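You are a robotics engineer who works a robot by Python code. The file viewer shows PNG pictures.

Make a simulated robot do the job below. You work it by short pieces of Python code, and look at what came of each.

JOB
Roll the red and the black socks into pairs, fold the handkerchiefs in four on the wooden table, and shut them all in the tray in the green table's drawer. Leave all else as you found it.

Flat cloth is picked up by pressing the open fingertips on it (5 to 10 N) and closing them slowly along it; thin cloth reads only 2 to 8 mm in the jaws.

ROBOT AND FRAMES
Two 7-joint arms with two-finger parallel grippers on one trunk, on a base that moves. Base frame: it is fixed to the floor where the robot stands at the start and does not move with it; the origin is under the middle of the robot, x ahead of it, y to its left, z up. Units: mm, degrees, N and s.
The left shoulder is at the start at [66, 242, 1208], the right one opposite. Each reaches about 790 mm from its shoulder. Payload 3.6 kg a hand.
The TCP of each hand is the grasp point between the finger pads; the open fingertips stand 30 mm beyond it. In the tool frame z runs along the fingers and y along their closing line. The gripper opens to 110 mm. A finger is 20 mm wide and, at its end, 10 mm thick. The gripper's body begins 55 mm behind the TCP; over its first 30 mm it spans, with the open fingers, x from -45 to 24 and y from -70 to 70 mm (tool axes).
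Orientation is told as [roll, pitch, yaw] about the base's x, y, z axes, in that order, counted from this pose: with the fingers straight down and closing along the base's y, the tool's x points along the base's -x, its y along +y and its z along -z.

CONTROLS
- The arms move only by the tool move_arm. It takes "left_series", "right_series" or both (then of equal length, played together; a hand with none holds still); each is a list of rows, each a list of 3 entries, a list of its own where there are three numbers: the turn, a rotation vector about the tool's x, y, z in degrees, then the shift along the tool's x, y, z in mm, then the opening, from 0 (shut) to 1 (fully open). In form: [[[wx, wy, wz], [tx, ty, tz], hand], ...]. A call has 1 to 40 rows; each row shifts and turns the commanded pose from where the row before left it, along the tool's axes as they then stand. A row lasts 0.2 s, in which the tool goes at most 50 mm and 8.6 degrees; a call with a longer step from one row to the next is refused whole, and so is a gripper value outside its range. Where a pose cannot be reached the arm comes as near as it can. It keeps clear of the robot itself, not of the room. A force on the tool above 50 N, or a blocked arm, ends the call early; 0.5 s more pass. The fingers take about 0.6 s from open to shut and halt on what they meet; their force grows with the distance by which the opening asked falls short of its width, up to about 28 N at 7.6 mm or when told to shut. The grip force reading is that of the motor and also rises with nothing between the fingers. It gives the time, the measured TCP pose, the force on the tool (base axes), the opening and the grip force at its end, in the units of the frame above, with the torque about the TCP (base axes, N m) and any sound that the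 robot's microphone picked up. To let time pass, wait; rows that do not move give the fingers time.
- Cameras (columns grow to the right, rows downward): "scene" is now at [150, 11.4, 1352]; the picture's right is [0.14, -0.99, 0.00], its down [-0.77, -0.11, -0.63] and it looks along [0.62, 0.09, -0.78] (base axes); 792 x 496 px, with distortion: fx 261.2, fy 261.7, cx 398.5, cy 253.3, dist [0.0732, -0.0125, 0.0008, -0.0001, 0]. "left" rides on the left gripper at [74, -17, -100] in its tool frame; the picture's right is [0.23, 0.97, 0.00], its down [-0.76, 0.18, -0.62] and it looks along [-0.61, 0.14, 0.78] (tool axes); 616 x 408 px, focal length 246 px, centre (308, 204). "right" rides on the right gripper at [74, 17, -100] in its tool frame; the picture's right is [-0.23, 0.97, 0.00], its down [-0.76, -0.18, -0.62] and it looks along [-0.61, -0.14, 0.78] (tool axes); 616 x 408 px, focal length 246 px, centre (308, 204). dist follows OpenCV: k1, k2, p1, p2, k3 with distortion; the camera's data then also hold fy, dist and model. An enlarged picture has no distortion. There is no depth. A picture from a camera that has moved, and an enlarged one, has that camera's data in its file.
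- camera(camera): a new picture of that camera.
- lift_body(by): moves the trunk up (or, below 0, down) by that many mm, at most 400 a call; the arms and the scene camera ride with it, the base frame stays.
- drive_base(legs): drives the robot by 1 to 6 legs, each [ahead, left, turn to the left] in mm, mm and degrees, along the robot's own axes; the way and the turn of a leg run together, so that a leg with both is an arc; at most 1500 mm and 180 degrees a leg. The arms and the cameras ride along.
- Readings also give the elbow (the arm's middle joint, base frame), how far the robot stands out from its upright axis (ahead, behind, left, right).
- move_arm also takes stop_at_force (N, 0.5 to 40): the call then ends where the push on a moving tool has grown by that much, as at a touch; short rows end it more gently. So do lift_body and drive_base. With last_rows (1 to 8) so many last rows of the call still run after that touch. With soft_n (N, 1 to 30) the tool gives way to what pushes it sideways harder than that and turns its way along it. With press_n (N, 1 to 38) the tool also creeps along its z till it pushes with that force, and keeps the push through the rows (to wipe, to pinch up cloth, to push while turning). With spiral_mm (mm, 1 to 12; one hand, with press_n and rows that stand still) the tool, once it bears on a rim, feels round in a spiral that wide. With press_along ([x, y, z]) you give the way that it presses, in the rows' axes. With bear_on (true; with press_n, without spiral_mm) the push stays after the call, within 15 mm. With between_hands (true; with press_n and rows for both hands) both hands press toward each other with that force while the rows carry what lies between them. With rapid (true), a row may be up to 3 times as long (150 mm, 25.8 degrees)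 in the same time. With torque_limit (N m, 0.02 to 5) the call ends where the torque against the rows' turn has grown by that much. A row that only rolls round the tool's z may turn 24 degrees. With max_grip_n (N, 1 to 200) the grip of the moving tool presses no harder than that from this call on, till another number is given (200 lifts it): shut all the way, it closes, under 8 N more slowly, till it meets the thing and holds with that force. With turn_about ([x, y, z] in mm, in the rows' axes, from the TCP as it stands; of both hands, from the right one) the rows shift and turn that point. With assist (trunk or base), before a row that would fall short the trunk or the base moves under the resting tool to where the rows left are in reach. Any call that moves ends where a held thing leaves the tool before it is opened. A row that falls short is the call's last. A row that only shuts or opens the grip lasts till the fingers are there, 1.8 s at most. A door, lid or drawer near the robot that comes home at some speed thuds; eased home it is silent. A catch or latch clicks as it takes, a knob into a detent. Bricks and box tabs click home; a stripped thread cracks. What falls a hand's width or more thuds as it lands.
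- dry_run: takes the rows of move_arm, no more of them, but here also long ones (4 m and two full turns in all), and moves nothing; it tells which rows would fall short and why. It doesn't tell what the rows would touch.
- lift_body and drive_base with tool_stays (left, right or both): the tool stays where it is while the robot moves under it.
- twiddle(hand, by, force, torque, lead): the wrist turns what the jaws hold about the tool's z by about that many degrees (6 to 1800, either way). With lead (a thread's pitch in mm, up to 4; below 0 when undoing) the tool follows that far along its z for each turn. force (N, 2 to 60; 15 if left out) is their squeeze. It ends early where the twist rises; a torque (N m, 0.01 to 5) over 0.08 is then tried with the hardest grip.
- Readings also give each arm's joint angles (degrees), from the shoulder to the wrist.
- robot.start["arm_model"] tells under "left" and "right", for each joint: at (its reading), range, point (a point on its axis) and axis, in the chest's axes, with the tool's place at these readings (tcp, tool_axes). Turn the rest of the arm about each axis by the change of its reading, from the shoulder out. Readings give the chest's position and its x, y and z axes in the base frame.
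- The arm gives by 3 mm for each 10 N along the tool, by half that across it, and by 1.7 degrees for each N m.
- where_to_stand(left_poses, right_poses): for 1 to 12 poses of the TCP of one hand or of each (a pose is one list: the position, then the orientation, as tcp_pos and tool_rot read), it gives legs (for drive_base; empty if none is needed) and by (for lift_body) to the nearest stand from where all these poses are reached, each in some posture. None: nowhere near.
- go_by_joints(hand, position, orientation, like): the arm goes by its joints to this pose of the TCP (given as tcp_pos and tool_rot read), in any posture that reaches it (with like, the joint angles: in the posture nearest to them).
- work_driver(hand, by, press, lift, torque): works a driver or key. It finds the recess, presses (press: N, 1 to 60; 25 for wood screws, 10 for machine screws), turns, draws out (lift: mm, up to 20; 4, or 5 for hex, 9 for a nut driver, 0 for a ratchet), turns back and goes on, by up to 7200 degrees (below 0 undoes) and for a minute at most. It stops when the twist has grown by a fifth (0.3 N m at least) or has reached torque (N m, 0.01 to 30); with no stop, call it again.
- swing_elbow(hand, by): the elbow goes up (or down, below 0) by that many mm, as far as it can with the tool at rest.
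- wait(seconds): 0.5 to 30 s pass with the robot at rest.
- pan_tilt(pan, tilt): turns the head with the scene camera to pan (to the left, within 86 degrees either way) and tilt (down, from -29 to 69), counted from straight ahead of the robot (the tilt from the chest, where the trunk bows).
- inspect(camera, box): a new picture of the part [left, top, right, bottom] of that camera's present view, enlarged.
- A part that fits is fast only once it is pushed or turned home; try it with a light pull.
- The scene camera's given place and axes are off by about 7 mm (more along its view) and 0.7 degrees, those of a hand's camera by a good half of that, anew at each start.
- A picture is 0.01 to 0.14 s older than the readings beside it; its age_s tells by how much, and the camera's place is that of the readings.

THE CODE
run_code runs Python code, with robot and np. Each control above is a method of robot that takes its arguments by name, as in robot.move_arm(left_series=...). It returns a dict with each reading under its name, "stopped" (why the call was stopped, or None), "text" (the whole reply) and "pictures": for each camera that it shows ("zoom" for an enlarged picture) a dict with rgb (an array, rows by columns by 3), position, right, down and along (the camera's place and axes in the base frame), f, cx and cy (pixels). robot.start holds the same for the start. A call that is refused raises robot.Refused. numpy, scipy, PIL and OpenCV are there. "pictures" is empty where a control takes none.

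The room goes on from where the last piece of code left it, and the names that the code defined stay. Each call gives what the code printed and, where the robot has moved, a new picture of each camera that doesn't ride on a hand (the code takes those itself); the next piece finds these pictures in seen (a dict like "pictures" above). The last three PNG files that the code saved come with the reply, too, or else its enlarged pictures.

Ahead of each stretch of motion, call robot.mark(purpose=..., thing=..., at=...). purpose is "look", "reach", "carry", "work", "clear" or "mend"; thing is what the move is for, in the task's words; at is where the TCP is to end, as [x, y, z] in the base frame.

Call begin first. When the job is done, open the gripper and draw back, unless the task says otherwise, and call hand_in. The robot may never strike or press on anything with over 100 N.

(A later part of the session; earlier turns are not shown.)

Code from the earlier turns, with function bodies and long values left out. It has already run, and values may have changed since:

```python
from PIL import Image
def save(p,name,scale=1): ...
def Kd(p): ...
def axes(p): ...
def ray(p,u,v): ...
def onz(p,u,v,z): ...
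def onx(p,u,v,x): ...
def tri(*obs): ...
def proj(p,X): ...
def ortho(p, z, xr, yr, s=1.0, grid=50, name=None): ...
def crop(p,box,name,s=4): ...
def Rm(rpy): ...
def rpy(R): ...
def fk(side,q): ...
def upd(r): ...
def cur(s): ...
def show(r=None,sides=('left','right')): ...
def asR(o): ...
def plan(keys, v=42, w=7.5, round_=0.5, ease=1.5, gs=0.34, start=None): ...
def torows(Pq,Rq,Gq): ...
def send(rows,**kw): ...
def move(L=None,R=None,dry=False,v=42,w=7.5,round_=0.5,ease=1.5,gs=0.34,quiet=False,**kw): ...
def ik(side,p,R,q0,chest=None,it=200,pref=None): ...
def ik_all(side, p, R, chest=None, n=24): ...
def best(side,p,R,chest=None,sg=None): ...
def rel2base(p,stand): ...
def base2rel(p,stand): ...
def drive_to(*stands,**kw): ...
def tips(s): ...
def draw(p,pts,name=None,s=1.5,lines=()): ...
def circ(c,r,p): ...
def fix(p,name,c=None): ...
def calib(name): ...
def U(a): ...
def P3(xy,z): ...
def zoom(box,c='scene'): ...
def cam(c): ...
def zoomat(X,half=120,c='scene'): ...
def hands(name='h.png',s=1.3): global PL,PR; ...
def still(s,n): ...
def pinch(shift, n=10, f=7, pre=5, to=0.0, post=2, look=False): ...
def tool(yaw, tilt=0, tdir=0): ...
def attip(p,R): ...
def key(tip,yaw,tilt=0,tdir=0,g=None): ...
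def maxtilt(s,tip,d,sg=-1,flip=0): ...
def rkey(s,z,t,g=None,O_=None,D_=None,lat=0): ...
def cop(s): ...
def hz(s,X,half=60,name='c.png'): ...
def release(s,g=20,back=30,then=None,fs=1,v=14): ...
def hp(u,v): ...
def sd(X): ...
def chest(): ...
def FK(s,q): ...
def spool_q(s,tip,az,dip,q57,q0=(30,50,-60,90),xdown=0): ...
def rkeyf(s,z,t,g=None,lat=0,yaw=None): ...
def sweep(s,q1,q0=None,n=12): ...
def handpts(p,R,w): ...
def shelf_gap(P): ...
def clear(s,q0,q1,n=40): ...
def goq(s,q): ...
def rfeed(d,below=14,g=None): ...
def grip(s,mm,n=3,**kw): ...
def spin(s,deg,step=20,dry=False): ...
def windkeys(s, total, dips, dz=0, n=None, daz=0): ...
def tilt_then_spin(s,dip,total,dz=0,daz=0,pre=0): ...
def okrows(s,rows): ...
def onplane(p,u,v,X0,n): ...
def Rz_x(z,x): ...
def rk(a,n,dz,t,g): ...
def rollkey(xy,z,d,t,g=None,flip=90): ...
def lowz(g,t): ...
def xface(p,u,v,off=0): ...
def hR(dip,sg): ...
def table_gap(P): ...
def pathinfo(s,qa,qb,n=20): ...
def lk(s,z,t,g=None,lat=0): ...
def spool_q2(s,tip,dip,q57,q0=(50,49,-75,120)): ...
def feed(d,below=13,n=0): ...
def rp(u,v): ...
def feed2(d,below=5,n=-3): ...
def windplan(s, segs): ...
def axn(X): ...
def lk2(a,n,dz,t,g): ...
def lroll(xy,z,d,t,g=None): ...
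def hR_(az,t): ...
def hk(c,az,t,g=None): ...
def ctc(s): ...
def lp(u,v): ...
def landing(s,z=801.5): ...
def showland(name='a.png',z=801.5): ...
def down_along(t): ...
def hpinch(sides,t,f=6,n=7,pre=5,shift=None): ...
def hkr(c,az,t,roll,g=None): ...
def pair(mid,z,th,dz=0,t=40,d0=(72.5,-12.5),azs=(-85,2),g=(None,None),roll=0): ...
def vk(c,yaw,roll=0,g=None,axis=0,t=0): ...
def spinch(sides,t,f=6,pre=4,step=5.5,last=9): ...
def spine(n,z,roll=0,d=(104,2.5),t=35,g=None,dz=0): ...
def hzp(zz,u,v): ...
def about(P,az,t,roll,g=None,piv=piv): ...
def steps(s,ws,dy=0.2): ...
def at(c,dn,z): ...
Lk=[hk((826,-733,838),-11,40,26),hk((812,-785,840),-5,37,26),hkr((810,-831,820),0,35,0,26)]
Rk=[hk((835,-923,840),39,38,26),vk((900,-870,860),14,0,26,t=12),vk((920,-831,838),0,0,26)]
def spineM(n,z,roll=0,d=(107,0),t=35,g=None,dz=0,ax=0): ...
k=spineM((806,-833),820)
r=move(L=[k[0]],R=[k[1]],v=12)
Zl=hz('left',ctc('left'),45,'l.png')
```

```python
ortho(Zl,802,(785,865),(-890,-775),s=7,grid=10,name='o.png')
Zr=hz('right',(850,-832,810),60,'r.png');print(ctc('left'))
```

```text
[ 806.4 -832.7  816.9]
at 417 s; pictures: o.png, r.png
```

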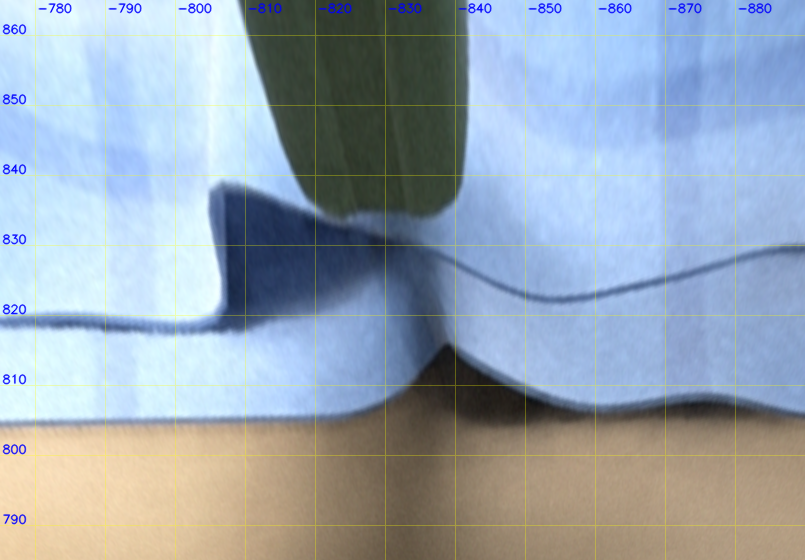

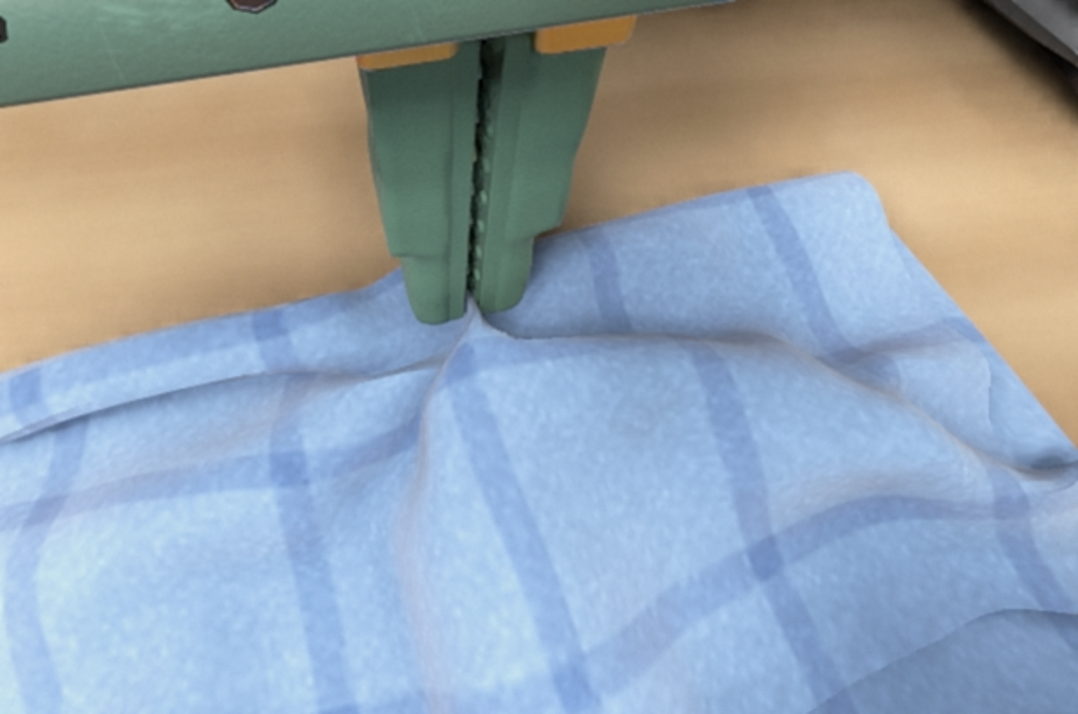

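```python
robot.mark(purpose='mend',thing='blue handkerchief',at=hk((813,-834,802),0,35)[0].tolist())
r=move(L=[hkr((806,-834,816),0,35,0,30),hkr((811,-834,808),0,35,0,30),hkr((813.5,-834,802.5),0,35,0,30)],v=8,gs=0.2)
r=send({'left':still('left',3)+steps('left',[26,22,18,14,10,6,0,0,0])},press_n=7,press_along=down_along(35));show(r,('left',))
print(ctc('left'),cur('right')[0])
Zl=hz('left',(812,-834,803),30,'l.png')
```

```text
L [804.9, -834.4, 832.6] [0.2, -35.2, -0.3] F [0.1, -0.5, 0.1] w 30.0 g 0.0 q [47, -10, -64, 91, 40, -125, 108] el [606, -574, 898]
t 418.7 stopped None ["left joints allow a turn about the tool's z of: [310.0, -40.0]"]
L [804.8, -834.1, 830.0] [-0.5, -35.1, 0.1] F [0.1, -1.6, 5.5] w 2.2 g 28.5 q [47, -9, -64, 91, 40, -124, 107] el [605, -572, 897]
t 422.9 stopped None ["left joints allow a turn about the tool's z of: [310.0, -40.0]"]
[ 813.9 -834.3  799.7] [ 912.7 -833.8  848.1]
at 423 s; pictures: scene, l.png
```

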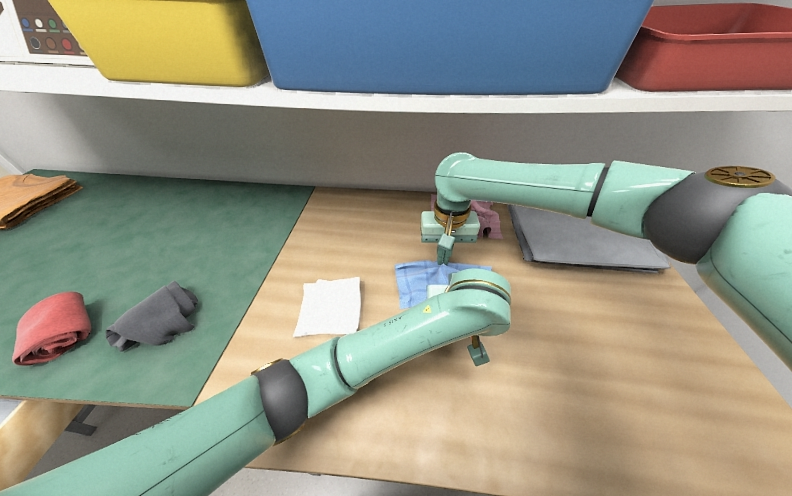

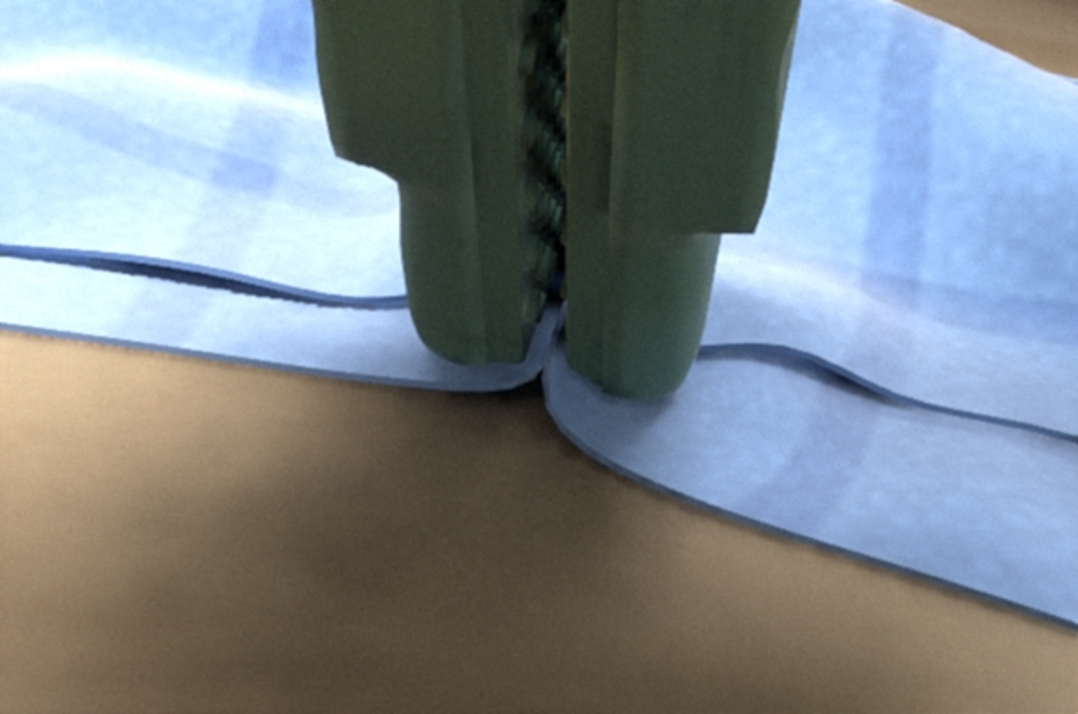

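```python
D=(104,0)
ks=[spineM((796,-838),828,d=D),spineM((745,-865),875,d=D),spineM((724,-893),935,d=D)]
ks2=[spineM((724,-880),930,-18,d=D),spineM((726,-845),905,-33,d=D),spineM((732,-790),868,-34,d=D),spineM((738,-750),828,-34,d=D),spineM((740,-738),811,-34,d=D)]
Lk,Rk=[k[0] for k in ks],[k[1] for k in ks]
rows,poses=plan({'left':Lk,'right':Rk},v=24);W=poses['right'][0]-190*poses['right'][1][:,:,2];print(shelf_gap(W)-55)
r=move(L=Lk+[k[0] for k in ks2],R=Rk+[k[1] for k in ks2],dry=True,v=24)
if 'every row' in r['text']:
    robot.mark(purpose='work',thing='blue handkerchief',at=Lk[-1][0].tolist())
    r=move(L=Lk,R=Rk,v=24)
    hands('h.png');Zl=hz('left',(770,-893,870),75,'l.png')
```

```text
[40.9 38.5 32.  25.2 22.5 24.8 26.8 30.5 36.3 38.4]
20 rows: every row is in reach
L [715.2, -894.2, 962.2] [0.5, -35.0, -0.3] F [1.0, -0.4, -0.4] w 2.0 g 27.9 q [101, -19, -93, 97, 104, -128, 158] el [704, -623, 1135]
R [828.8, -893.3, 967.7] [0.0, 0.2, 0.0] F [-0.3, 0.1, 0.0] w 1.8 g 28.6 q [113, 36, -101, 102, 130, -101, 96] el [680, -1140, 1185]
t 426.2 stopped None ["left joints allow a turn about the tool's z of: [340.0, -10.0]", "right joints allow a turn about the tool's z of: [110.0, -300.0]"]
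at 427 s; pictures: scene, h.png, l.png
```

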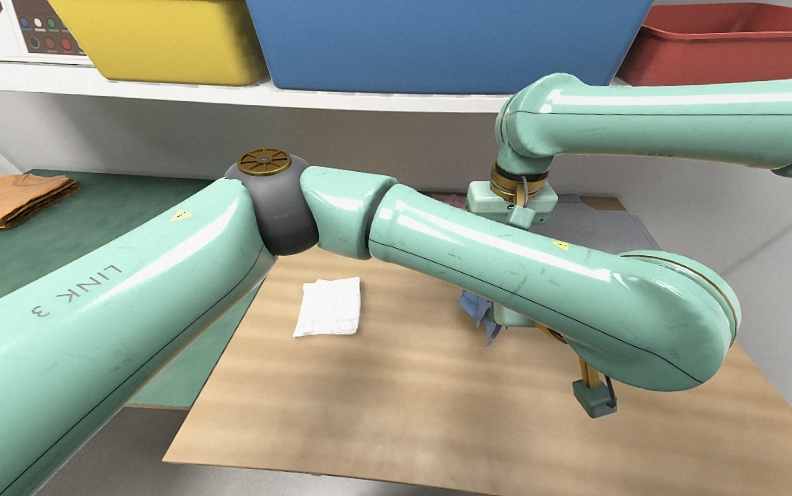

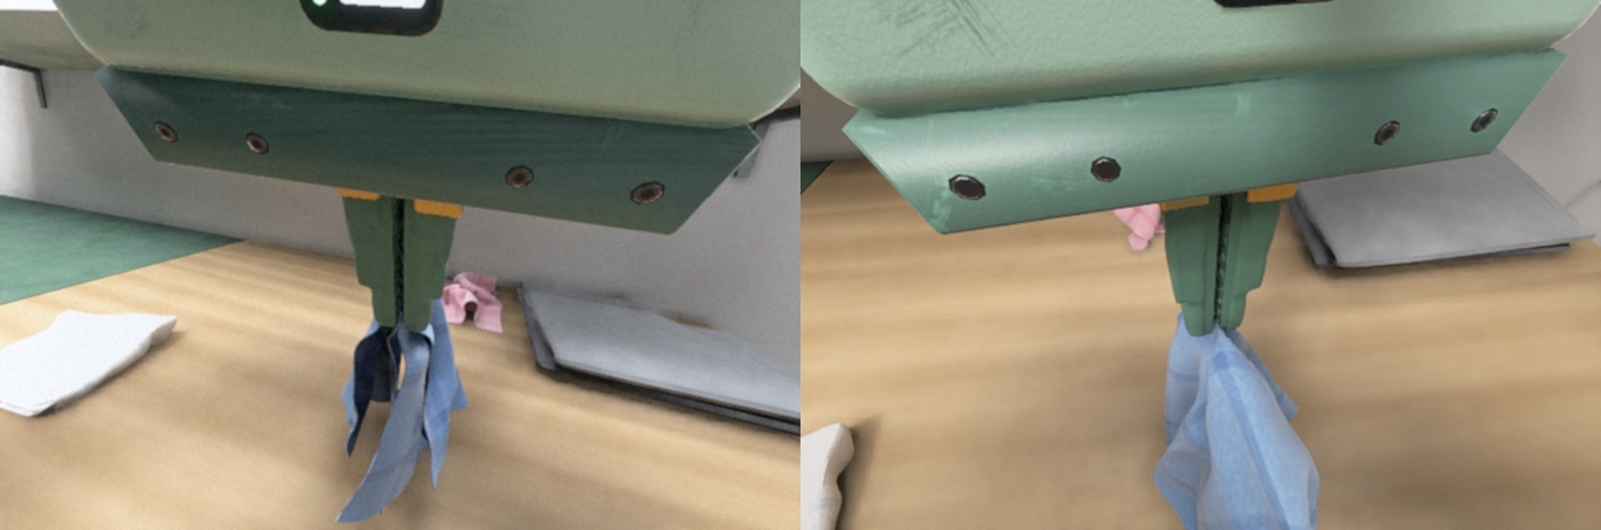

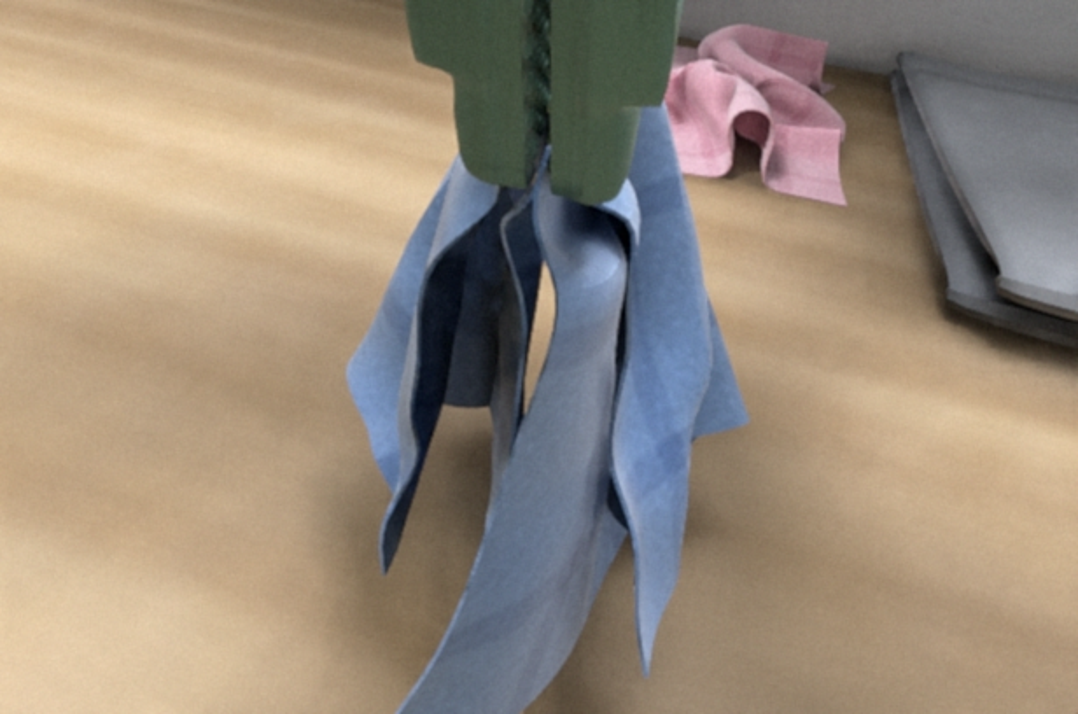

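```python
Z=zoomat((745,-880,830),60);save(Z,'z.png',1.4)
Sx=cam('scene');print(tri(lp(335,521),(Sx,487,346)),tri(lp(349,457),(Sx,477,329)))
```

```text
(array([ 698.6, -880.2,  846. ]), [0.1, 0.1]) (array([ 734.3, -873.2,  839.5]), [2.2, 2.2])
at 428 s; pictures: z.png
```

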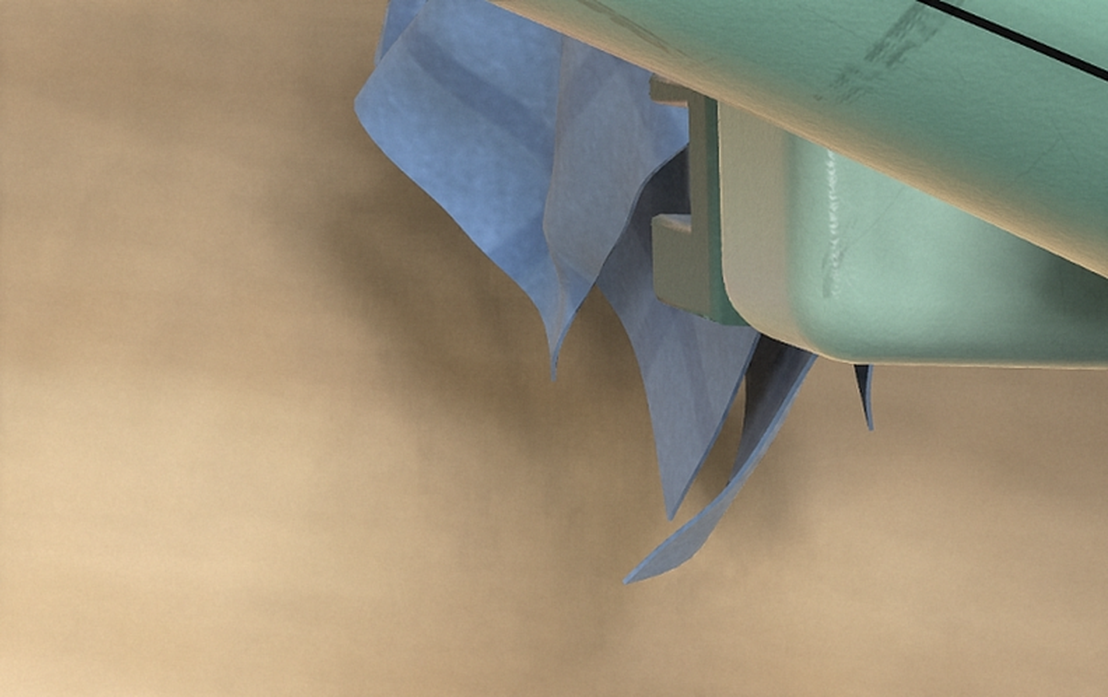

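```python
ks2=[spineM((724,-886),928,-18,d=D),spineM((725,-858),900,-33,d=D),spineM((728,-800),865,-34,d=D),spineM((732,-755),828,-34,d=D),spineM((733,-740),811,-34,d=D)]
Lk,Rk=[k[0] for k in ks2],[k[1] for k in ks2]
r=move(L=Lk,R=Rk,dry=True,v=18)
if 'every row' in r['text']:
    robot.mark(purpose='work',thing='blue handkerchief',at=Lk[-1][0].tolist())
    r=move(L=Lk,R=Rk,v=18)
    hands('h.png')
    Z=zoomat((790,-800,810),95);save(Z,'z.png',1.4)
```

```text
15 rows: every row is in reach
L [723.5, -723.2, 836.2] [-39.3, -28.4, 21.6] F [1.3, -0.4, -0.4] w 2.0 g 28.0 q [71, 33, -101, 132, 33, -84, 147] el [656, -352, 991]
R [836.4, -723.0, 837.3] [-34.0, -0.1, 0.2] F [-0.9, -0.1, 0.5] w 1.8 g 27.8 q [95, -19, -115, 48, 132, -125, 111] el [700, -853, 1094]
t 431.6 stopped None ["left joints allow a turn about the tool's z of: [360.0, -100.0]", "right joints allow a turn about the tool's z of: [70.0, -300.0]"]
at 432 s; pictures: scene, h.png, z.png
```

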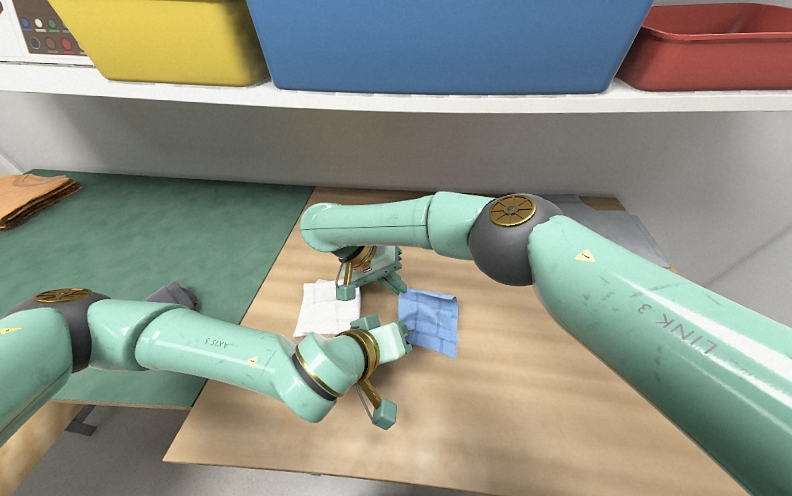

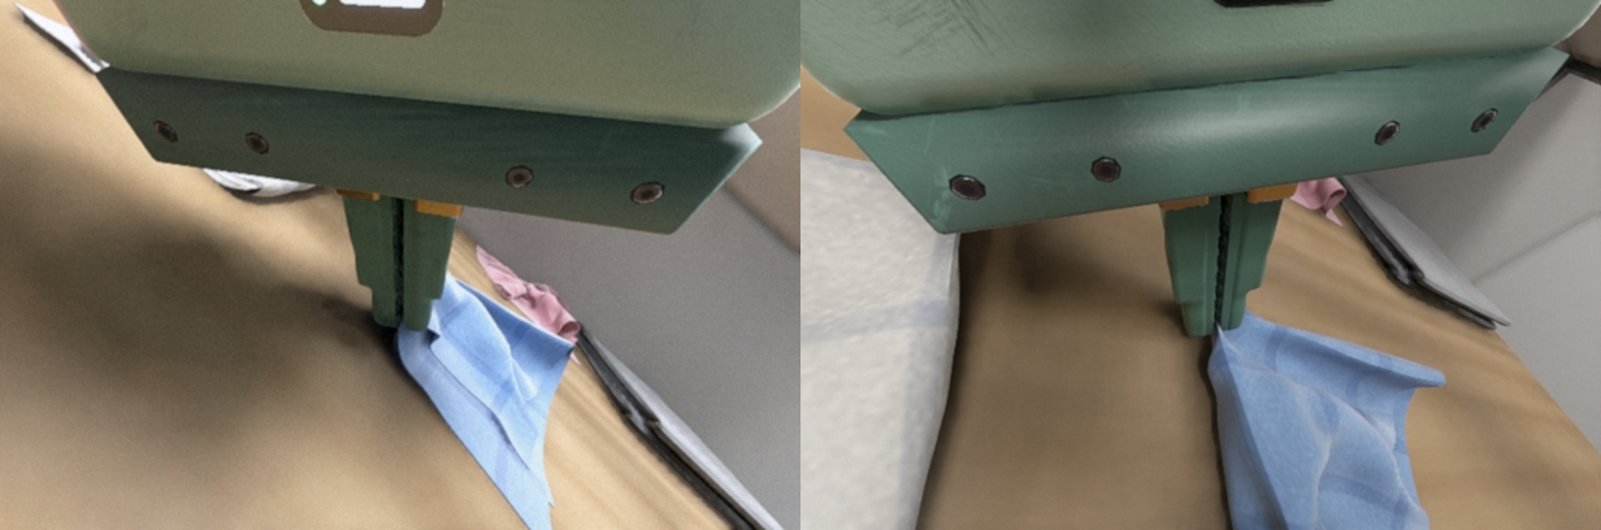

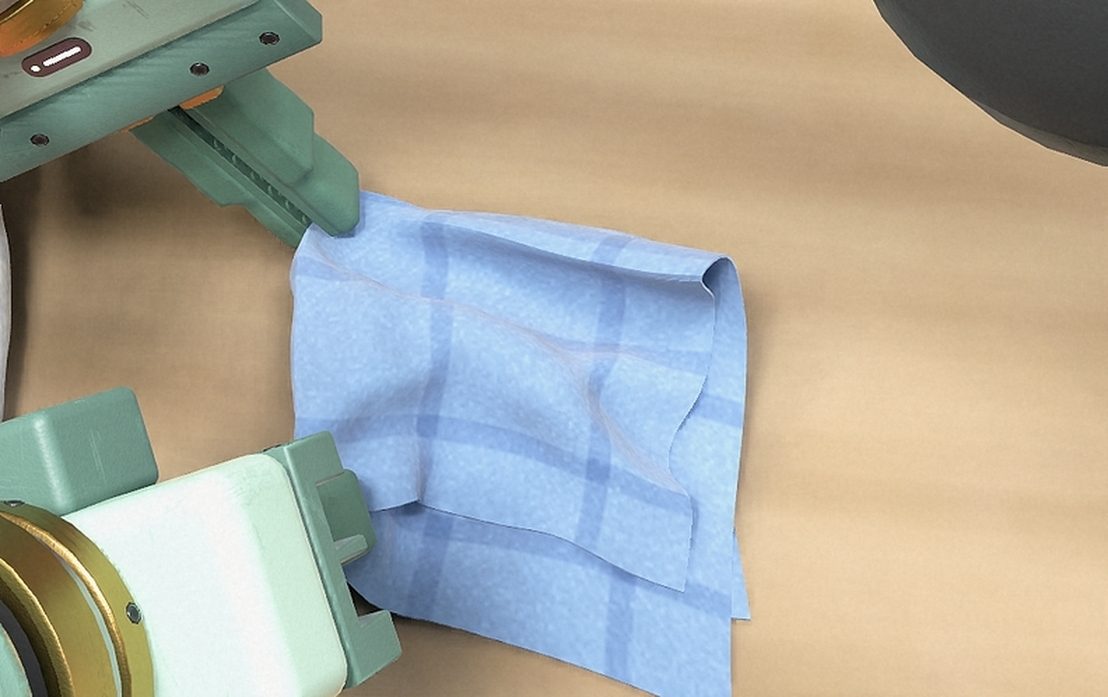

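```python
robot.mark(purpose='clear',thing='blue handkerchief',at=[727,-700,880])
r=send({s:[[[0,0,0],[0,-3.5,0],8/110],[[0,0,0],[0,-3.5,0],15/110]] for s in('left','right')})
k1=spineM((732,-725),832,-34,d=D,g=16);k2=spineM((732,-715),866,-22,d=D,g=20)
Lk=[k1[0],k2[0],hk((810,-640,880),-22,38,26),hk((995,-635,862),-36,41,26)]
Rk=[k1[1],k2[1],hk((890,-805,878),20,24,26),hk((988,-822,862),38,41,26)]
r=move(L=Lk,R=Rk,dry=True,v=[16,30,40,40])
if 'every row' in r['text']:
    robot.mark(purpose='reach',thing='pink handkerchief',at=Lk[-1][0].tolist())
    r=move(L=Lk,R=Rk,v=[16,30,40,40],round_=0.4)
    Z=zoomat((780,-800,810),95);save(Z,'z.png',1.4)
    ortho(Z,805,(680,880),(-900,-700),s=3.5,grid=20,name='o2.png')
    hands('h.png')
```

```text
15 rows: every row is in reach
L [985.0, -628.3, 891.8] [-0.3, -41.1, -35.8] F [-0.2, -0.6, 0.0] w 25.2 g 0.0 q [94, 34, -97, 86, 79, -46, 39] el [691, -347, 1096]
R [979.1, -829.6, 891.0] [-0.3, -40.9, 38.4] F [-0.2, 0.1, 0.1] w 24.8 g 0.0 q [84, 32, -83, 85, 77, -56, 35] el [685, -1118, 1058]
t 436.1 stopped None ["left joints allow a turn about the tool's z of: [230.0, -140.0]", "right joints allow a turn about the tool's z of: [140.0, -210.0]"]
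at 436 s; pictures: scene, z.png, o2.png, h.png
```

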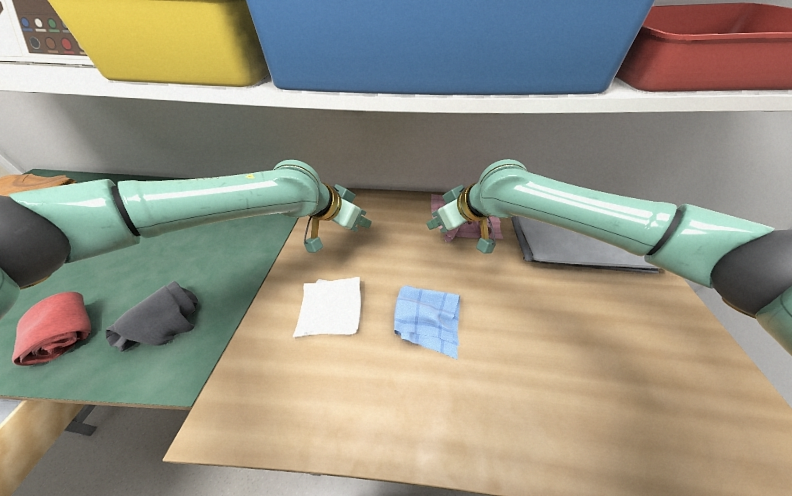

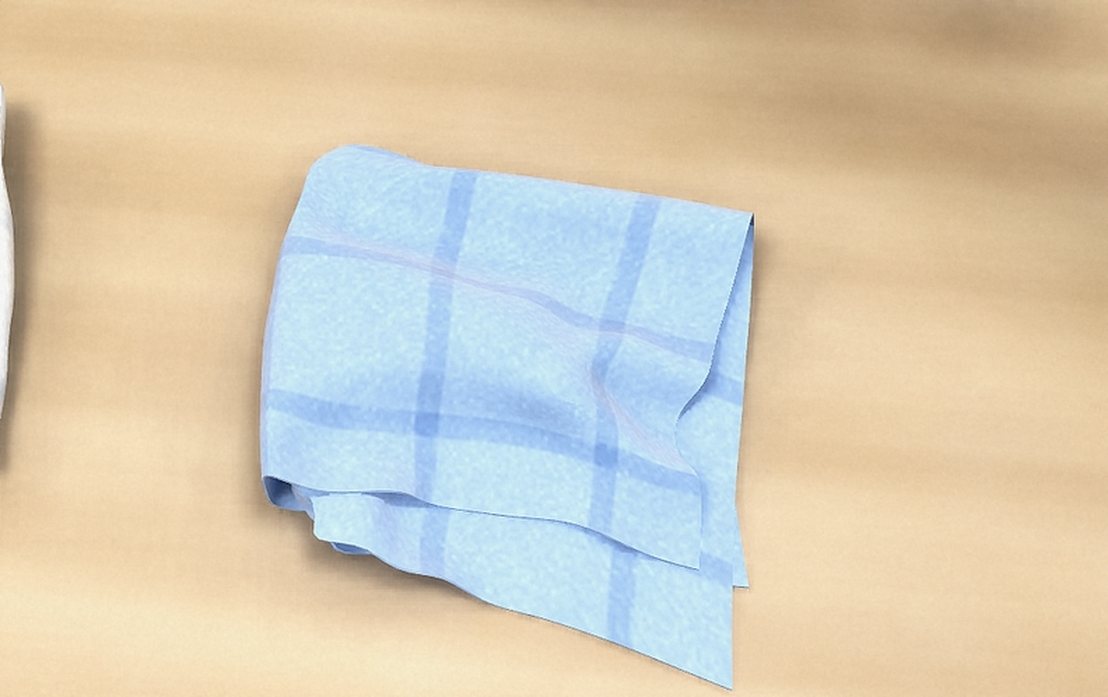

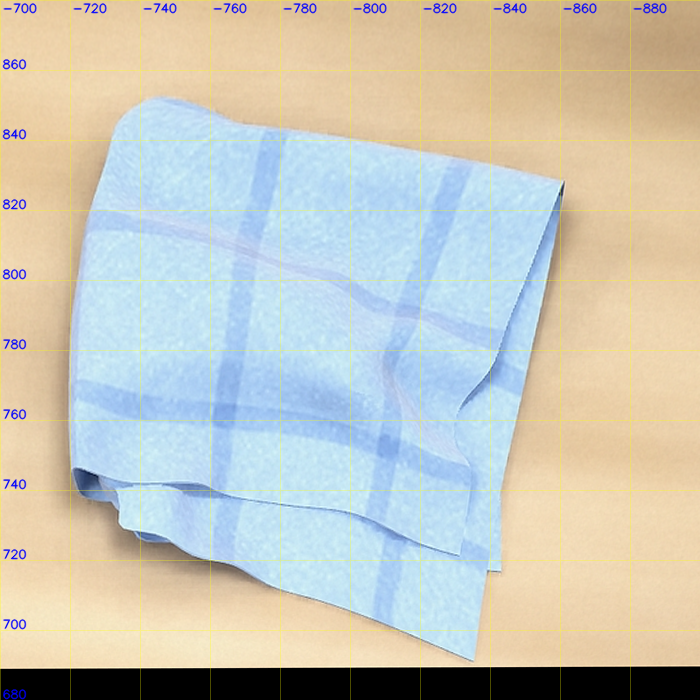

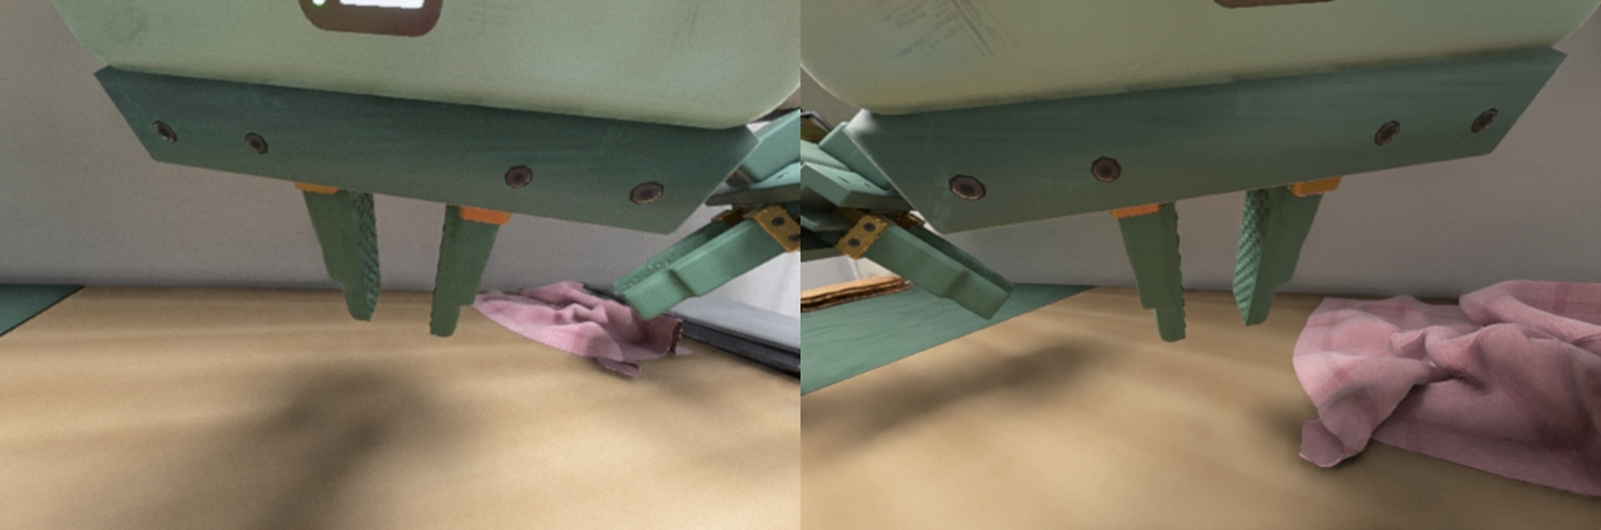

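```python
Zr0=hz('right',(1015,-860,808),40,'r.png')
robot.mark(purpose='reach',thing='pink handkerchief',at=[968,-823,892])
r=drive_to((313,-928,0))
Zl=hz('left',(1020,-865,808),45,'l.png')
Z=zoomat((1085,-930,810),110);save(Z,'z.png',1.4)
```

```text
L [966.5, -821.5, 891.9] [-0.2, -41.1, -35.7] F [-0.1, -0.6, -0.3] w 25.2 g 0.0 q [94, 34, -97, 86, 79, -46, 39] el [672, -540, 1096]
R [960.8, -1022.6, 891.1] [-0.3, -40.9, 38.4] F [0.5, 0.0, -0.1] w 24.8 g 0.1 q [84, 32, -83, 86, 77, -56, 35] el [667, -1312, 1058]
t 438.0 stopped None []
[308.8, -932.0, -0.1] [379.5, -930.6, 1139.5]
at 438 s; pictures: scene, r.png, l.png, z.png
```

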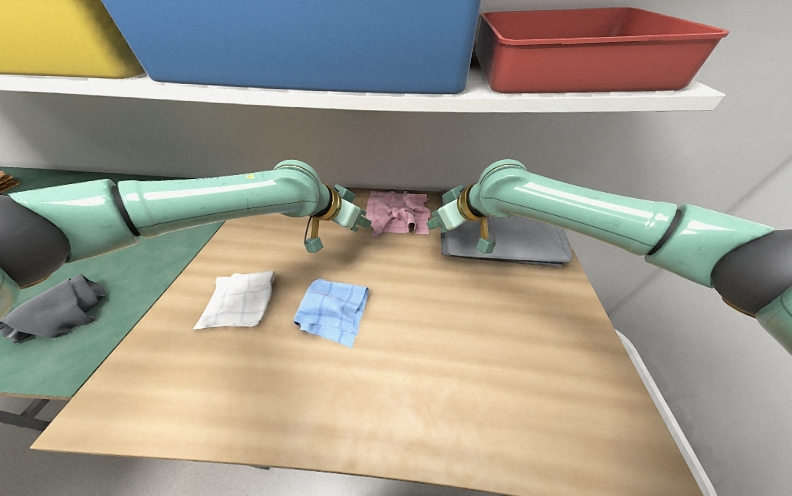

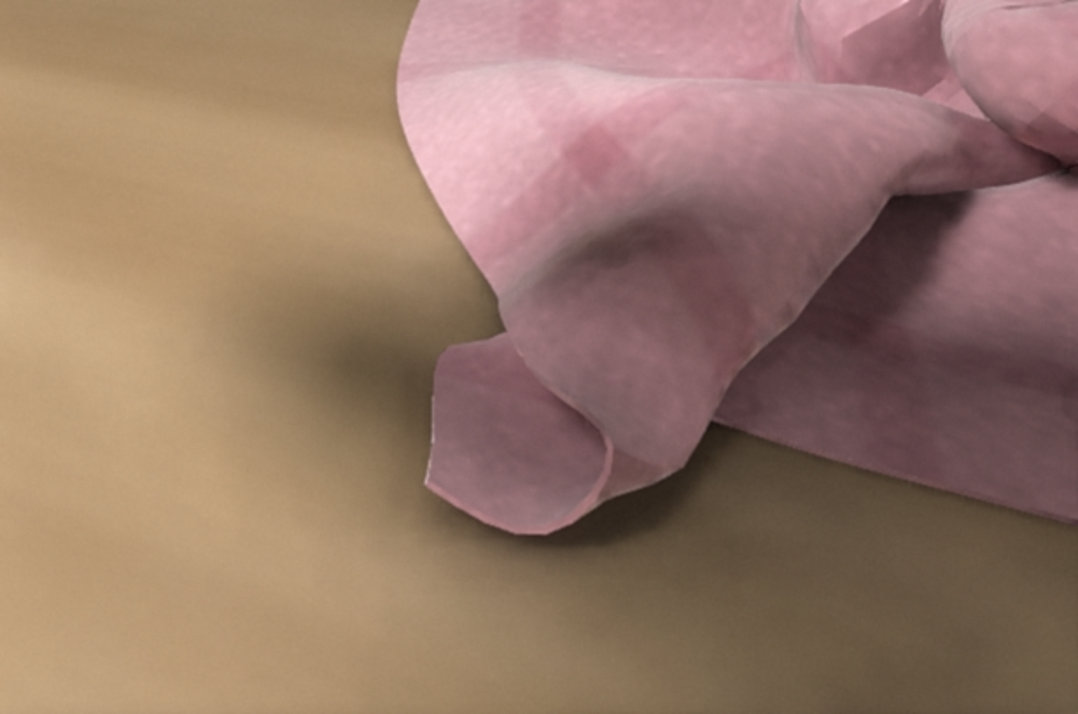

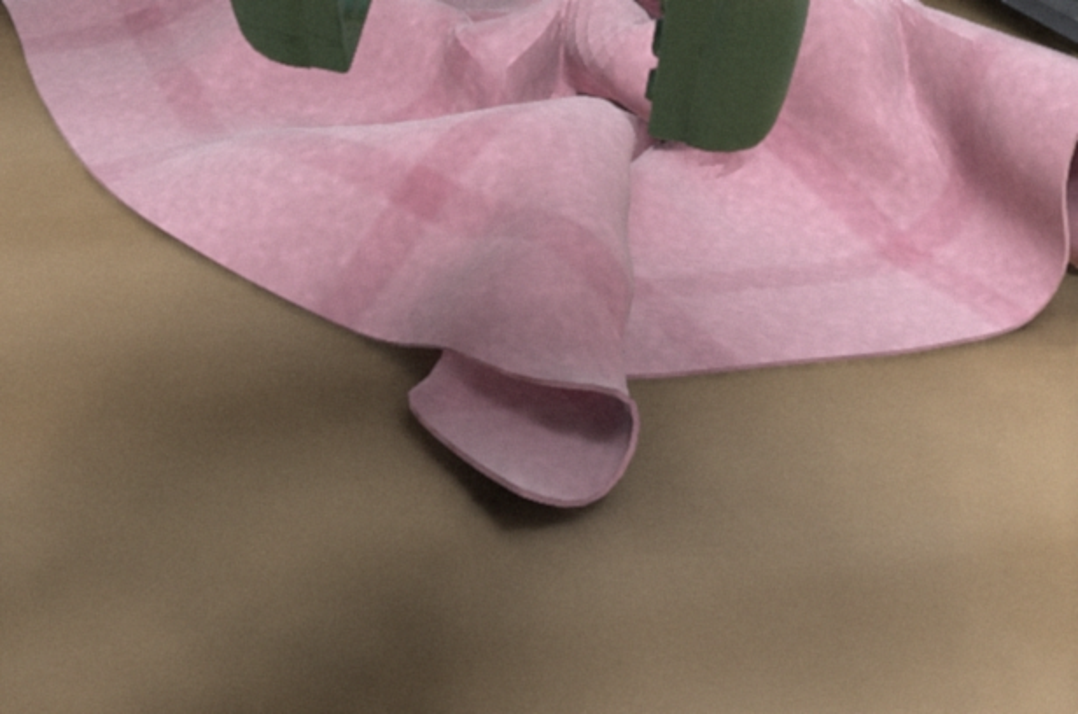

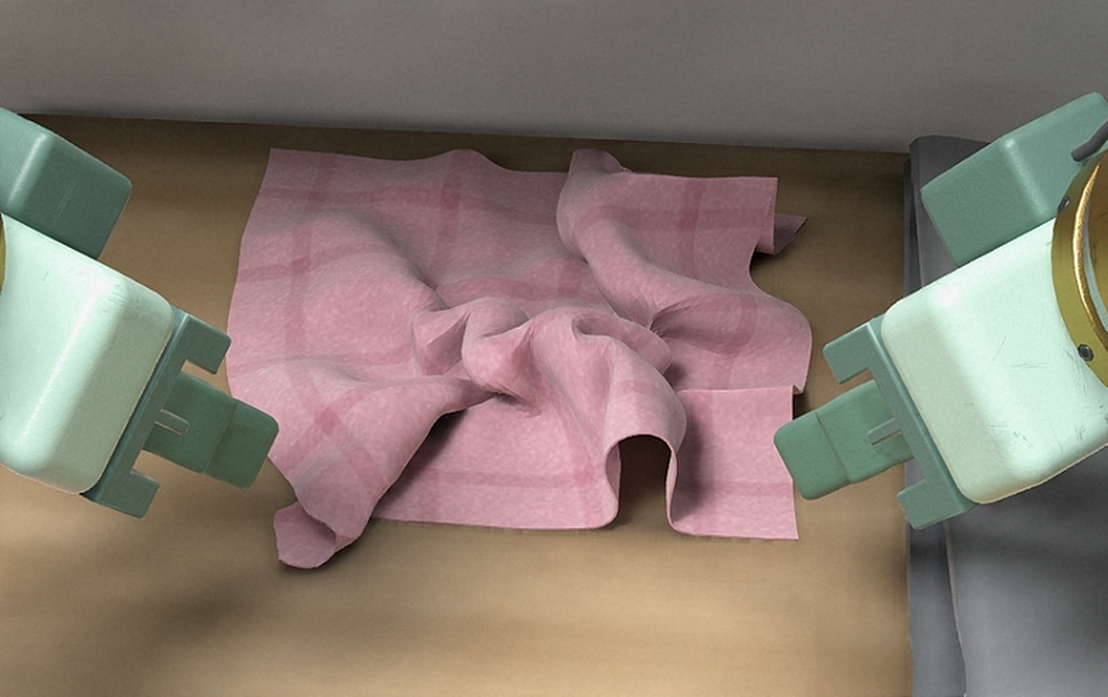

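```python
s=1.4
print('tip',tri(hzp(Zl,409,392),hzp(Zr0,426,484)),tri((Z,279/s,558/s),hzp(Zr0,426,484)))
print('curl top',tri(hzp(Zl,632,398),hzp(Zr0,608,440),(Z,336/s,537/s)))
print('curl bottom',tri(hzp(Zl,565,506),hzp(Zr0,540,535),(Z,312/s,568/s)))
print('cross',onz(Z,373/s,517/s,802),onz(*hzp(Zl,627,377),802))
hands('h.png')
Zr=zoomat((1025,-985,803),55,'right');Image.fromarray(Zr['rgb'][::-1,::-1]).resize((1078,714)).save('r.png')
ortho(Z,802,(970,1110),(-1060,-810),s=4.2,grid=20,name='o2.png');
print('gray',tri((Z,912/s,142/s),rp(1500,285)) if False else '')
```

```text
tip (array([1010.1, -847.1,  802.6]), [8.1, 8.1]) (array([1011.5, -846.9,  789.2]), [0.8, 0.8])
curl top (array([ 999.6, -867.3,  811.7]), [2.4, 1.5, 2.9])
curl bottom (array([ 999. , -860. ,  799.3]), [2.4, 1.8, 2.9])
cross [1014.6 -875.8  802. ] [1021.5 -880.3  802. ]
gray
at 438 s; pictures: h.png, r.png, o2.png
```

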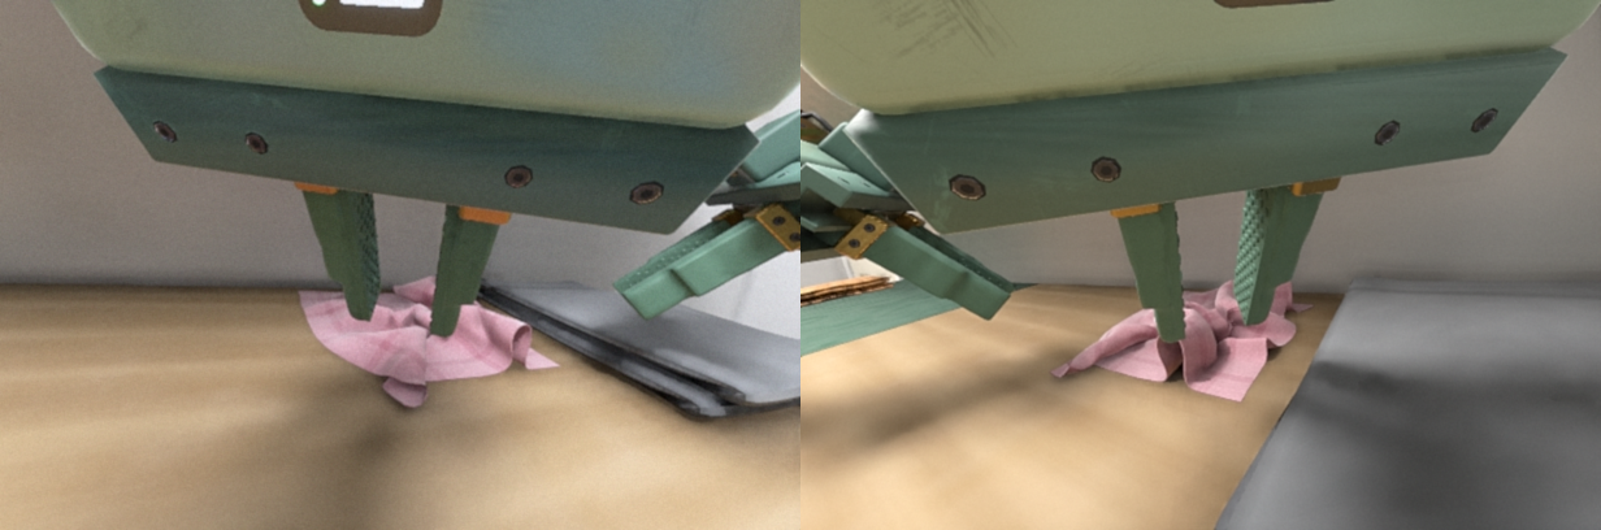

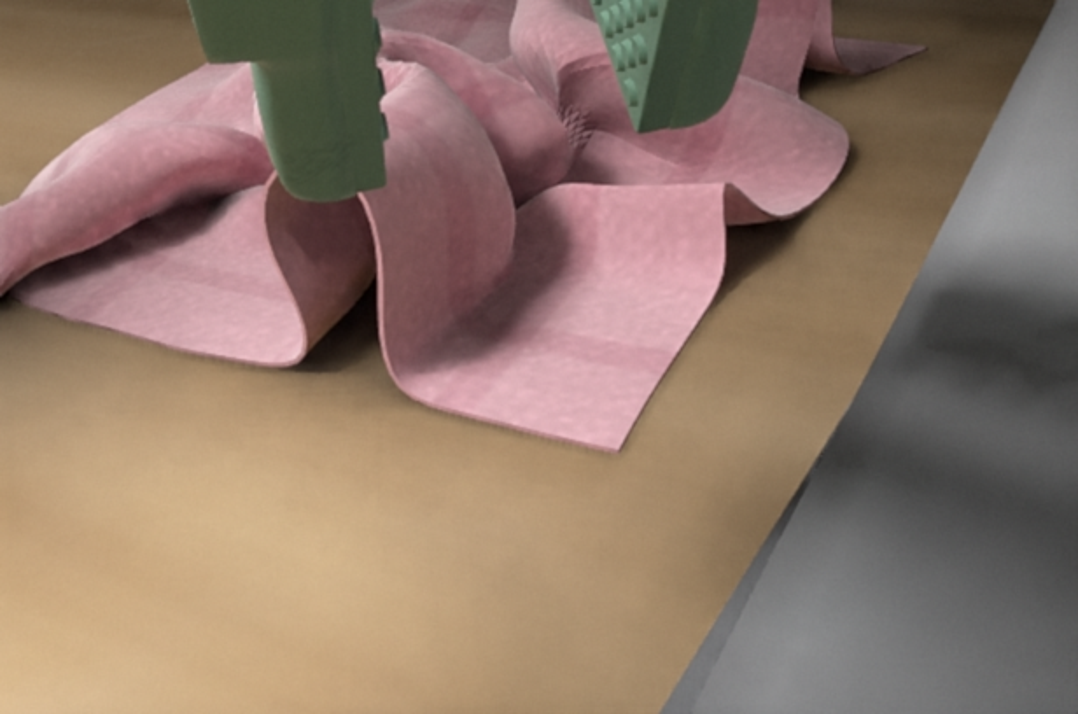

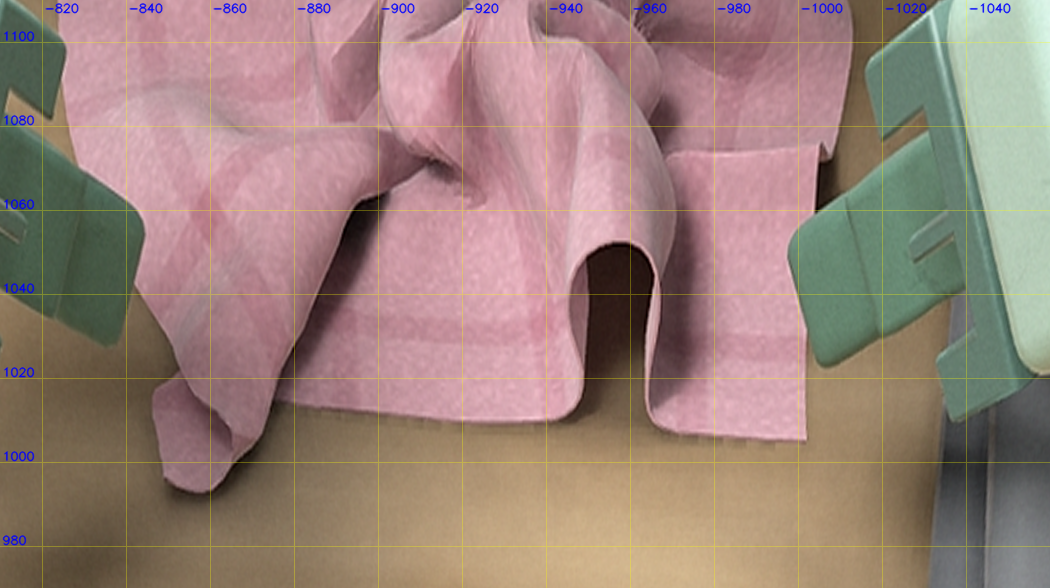

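```python
Lk=[hk((985,-858,830),-28,41,18),hk((994,-865,816),-28,41,18)]
Rk=[hk((1005,-995,832),14,40,24),hk((1016,-987,816),10,40,24)]
r=move(L=Lk,R=Rk,dry=True,v=[26,12])
if 'every row' in r['text']:
    robot.mark(purpose='reach',thing='pink handkerchief',at=Lk[-1][0].tolist())
    r=move(L=Lk,R=Rk,v=[26,12],round_=0.3)
    Zl=hz('left',(1005,-864,808),30,'l.png');Zr=hz('right',(1022,-985,805),35,'r.png')
    Zr2=hz('right',(1005,-864,808),30,'r2.png');print(ctc('left'),ctc('right'))
```

```text
7 rows: every row is in reach
L [983.3, -857.9, 844.9] [-0.3, -41.0, -27.8] F [-0.3, -0.4, -0.4] w 19.2 g 0.0 q [88, 24, -97, 76, 67, -47, 54] el [688, -590, 1066]
R [1004.3, -988.9, 846.4] [-0.1, -39.7, 10.0] F [-0.1, 0.0, 0.0] w 24.8 g 0.1 q [81, 14, -83, 68, 58, -67, 72] el [690, -1221, 1033]
t 440.4 stopped None ["left joints allow a turn about the tool's z of: [260.0, -130.0]", "right joints allow a turn about the tool's z of: [150.0, -260.0]"]
[ 994.  -863.7  815.7] [1015.6 -987.   816.9]
at 440 s; pictures: scene, l.png, r.png, r2.png
```

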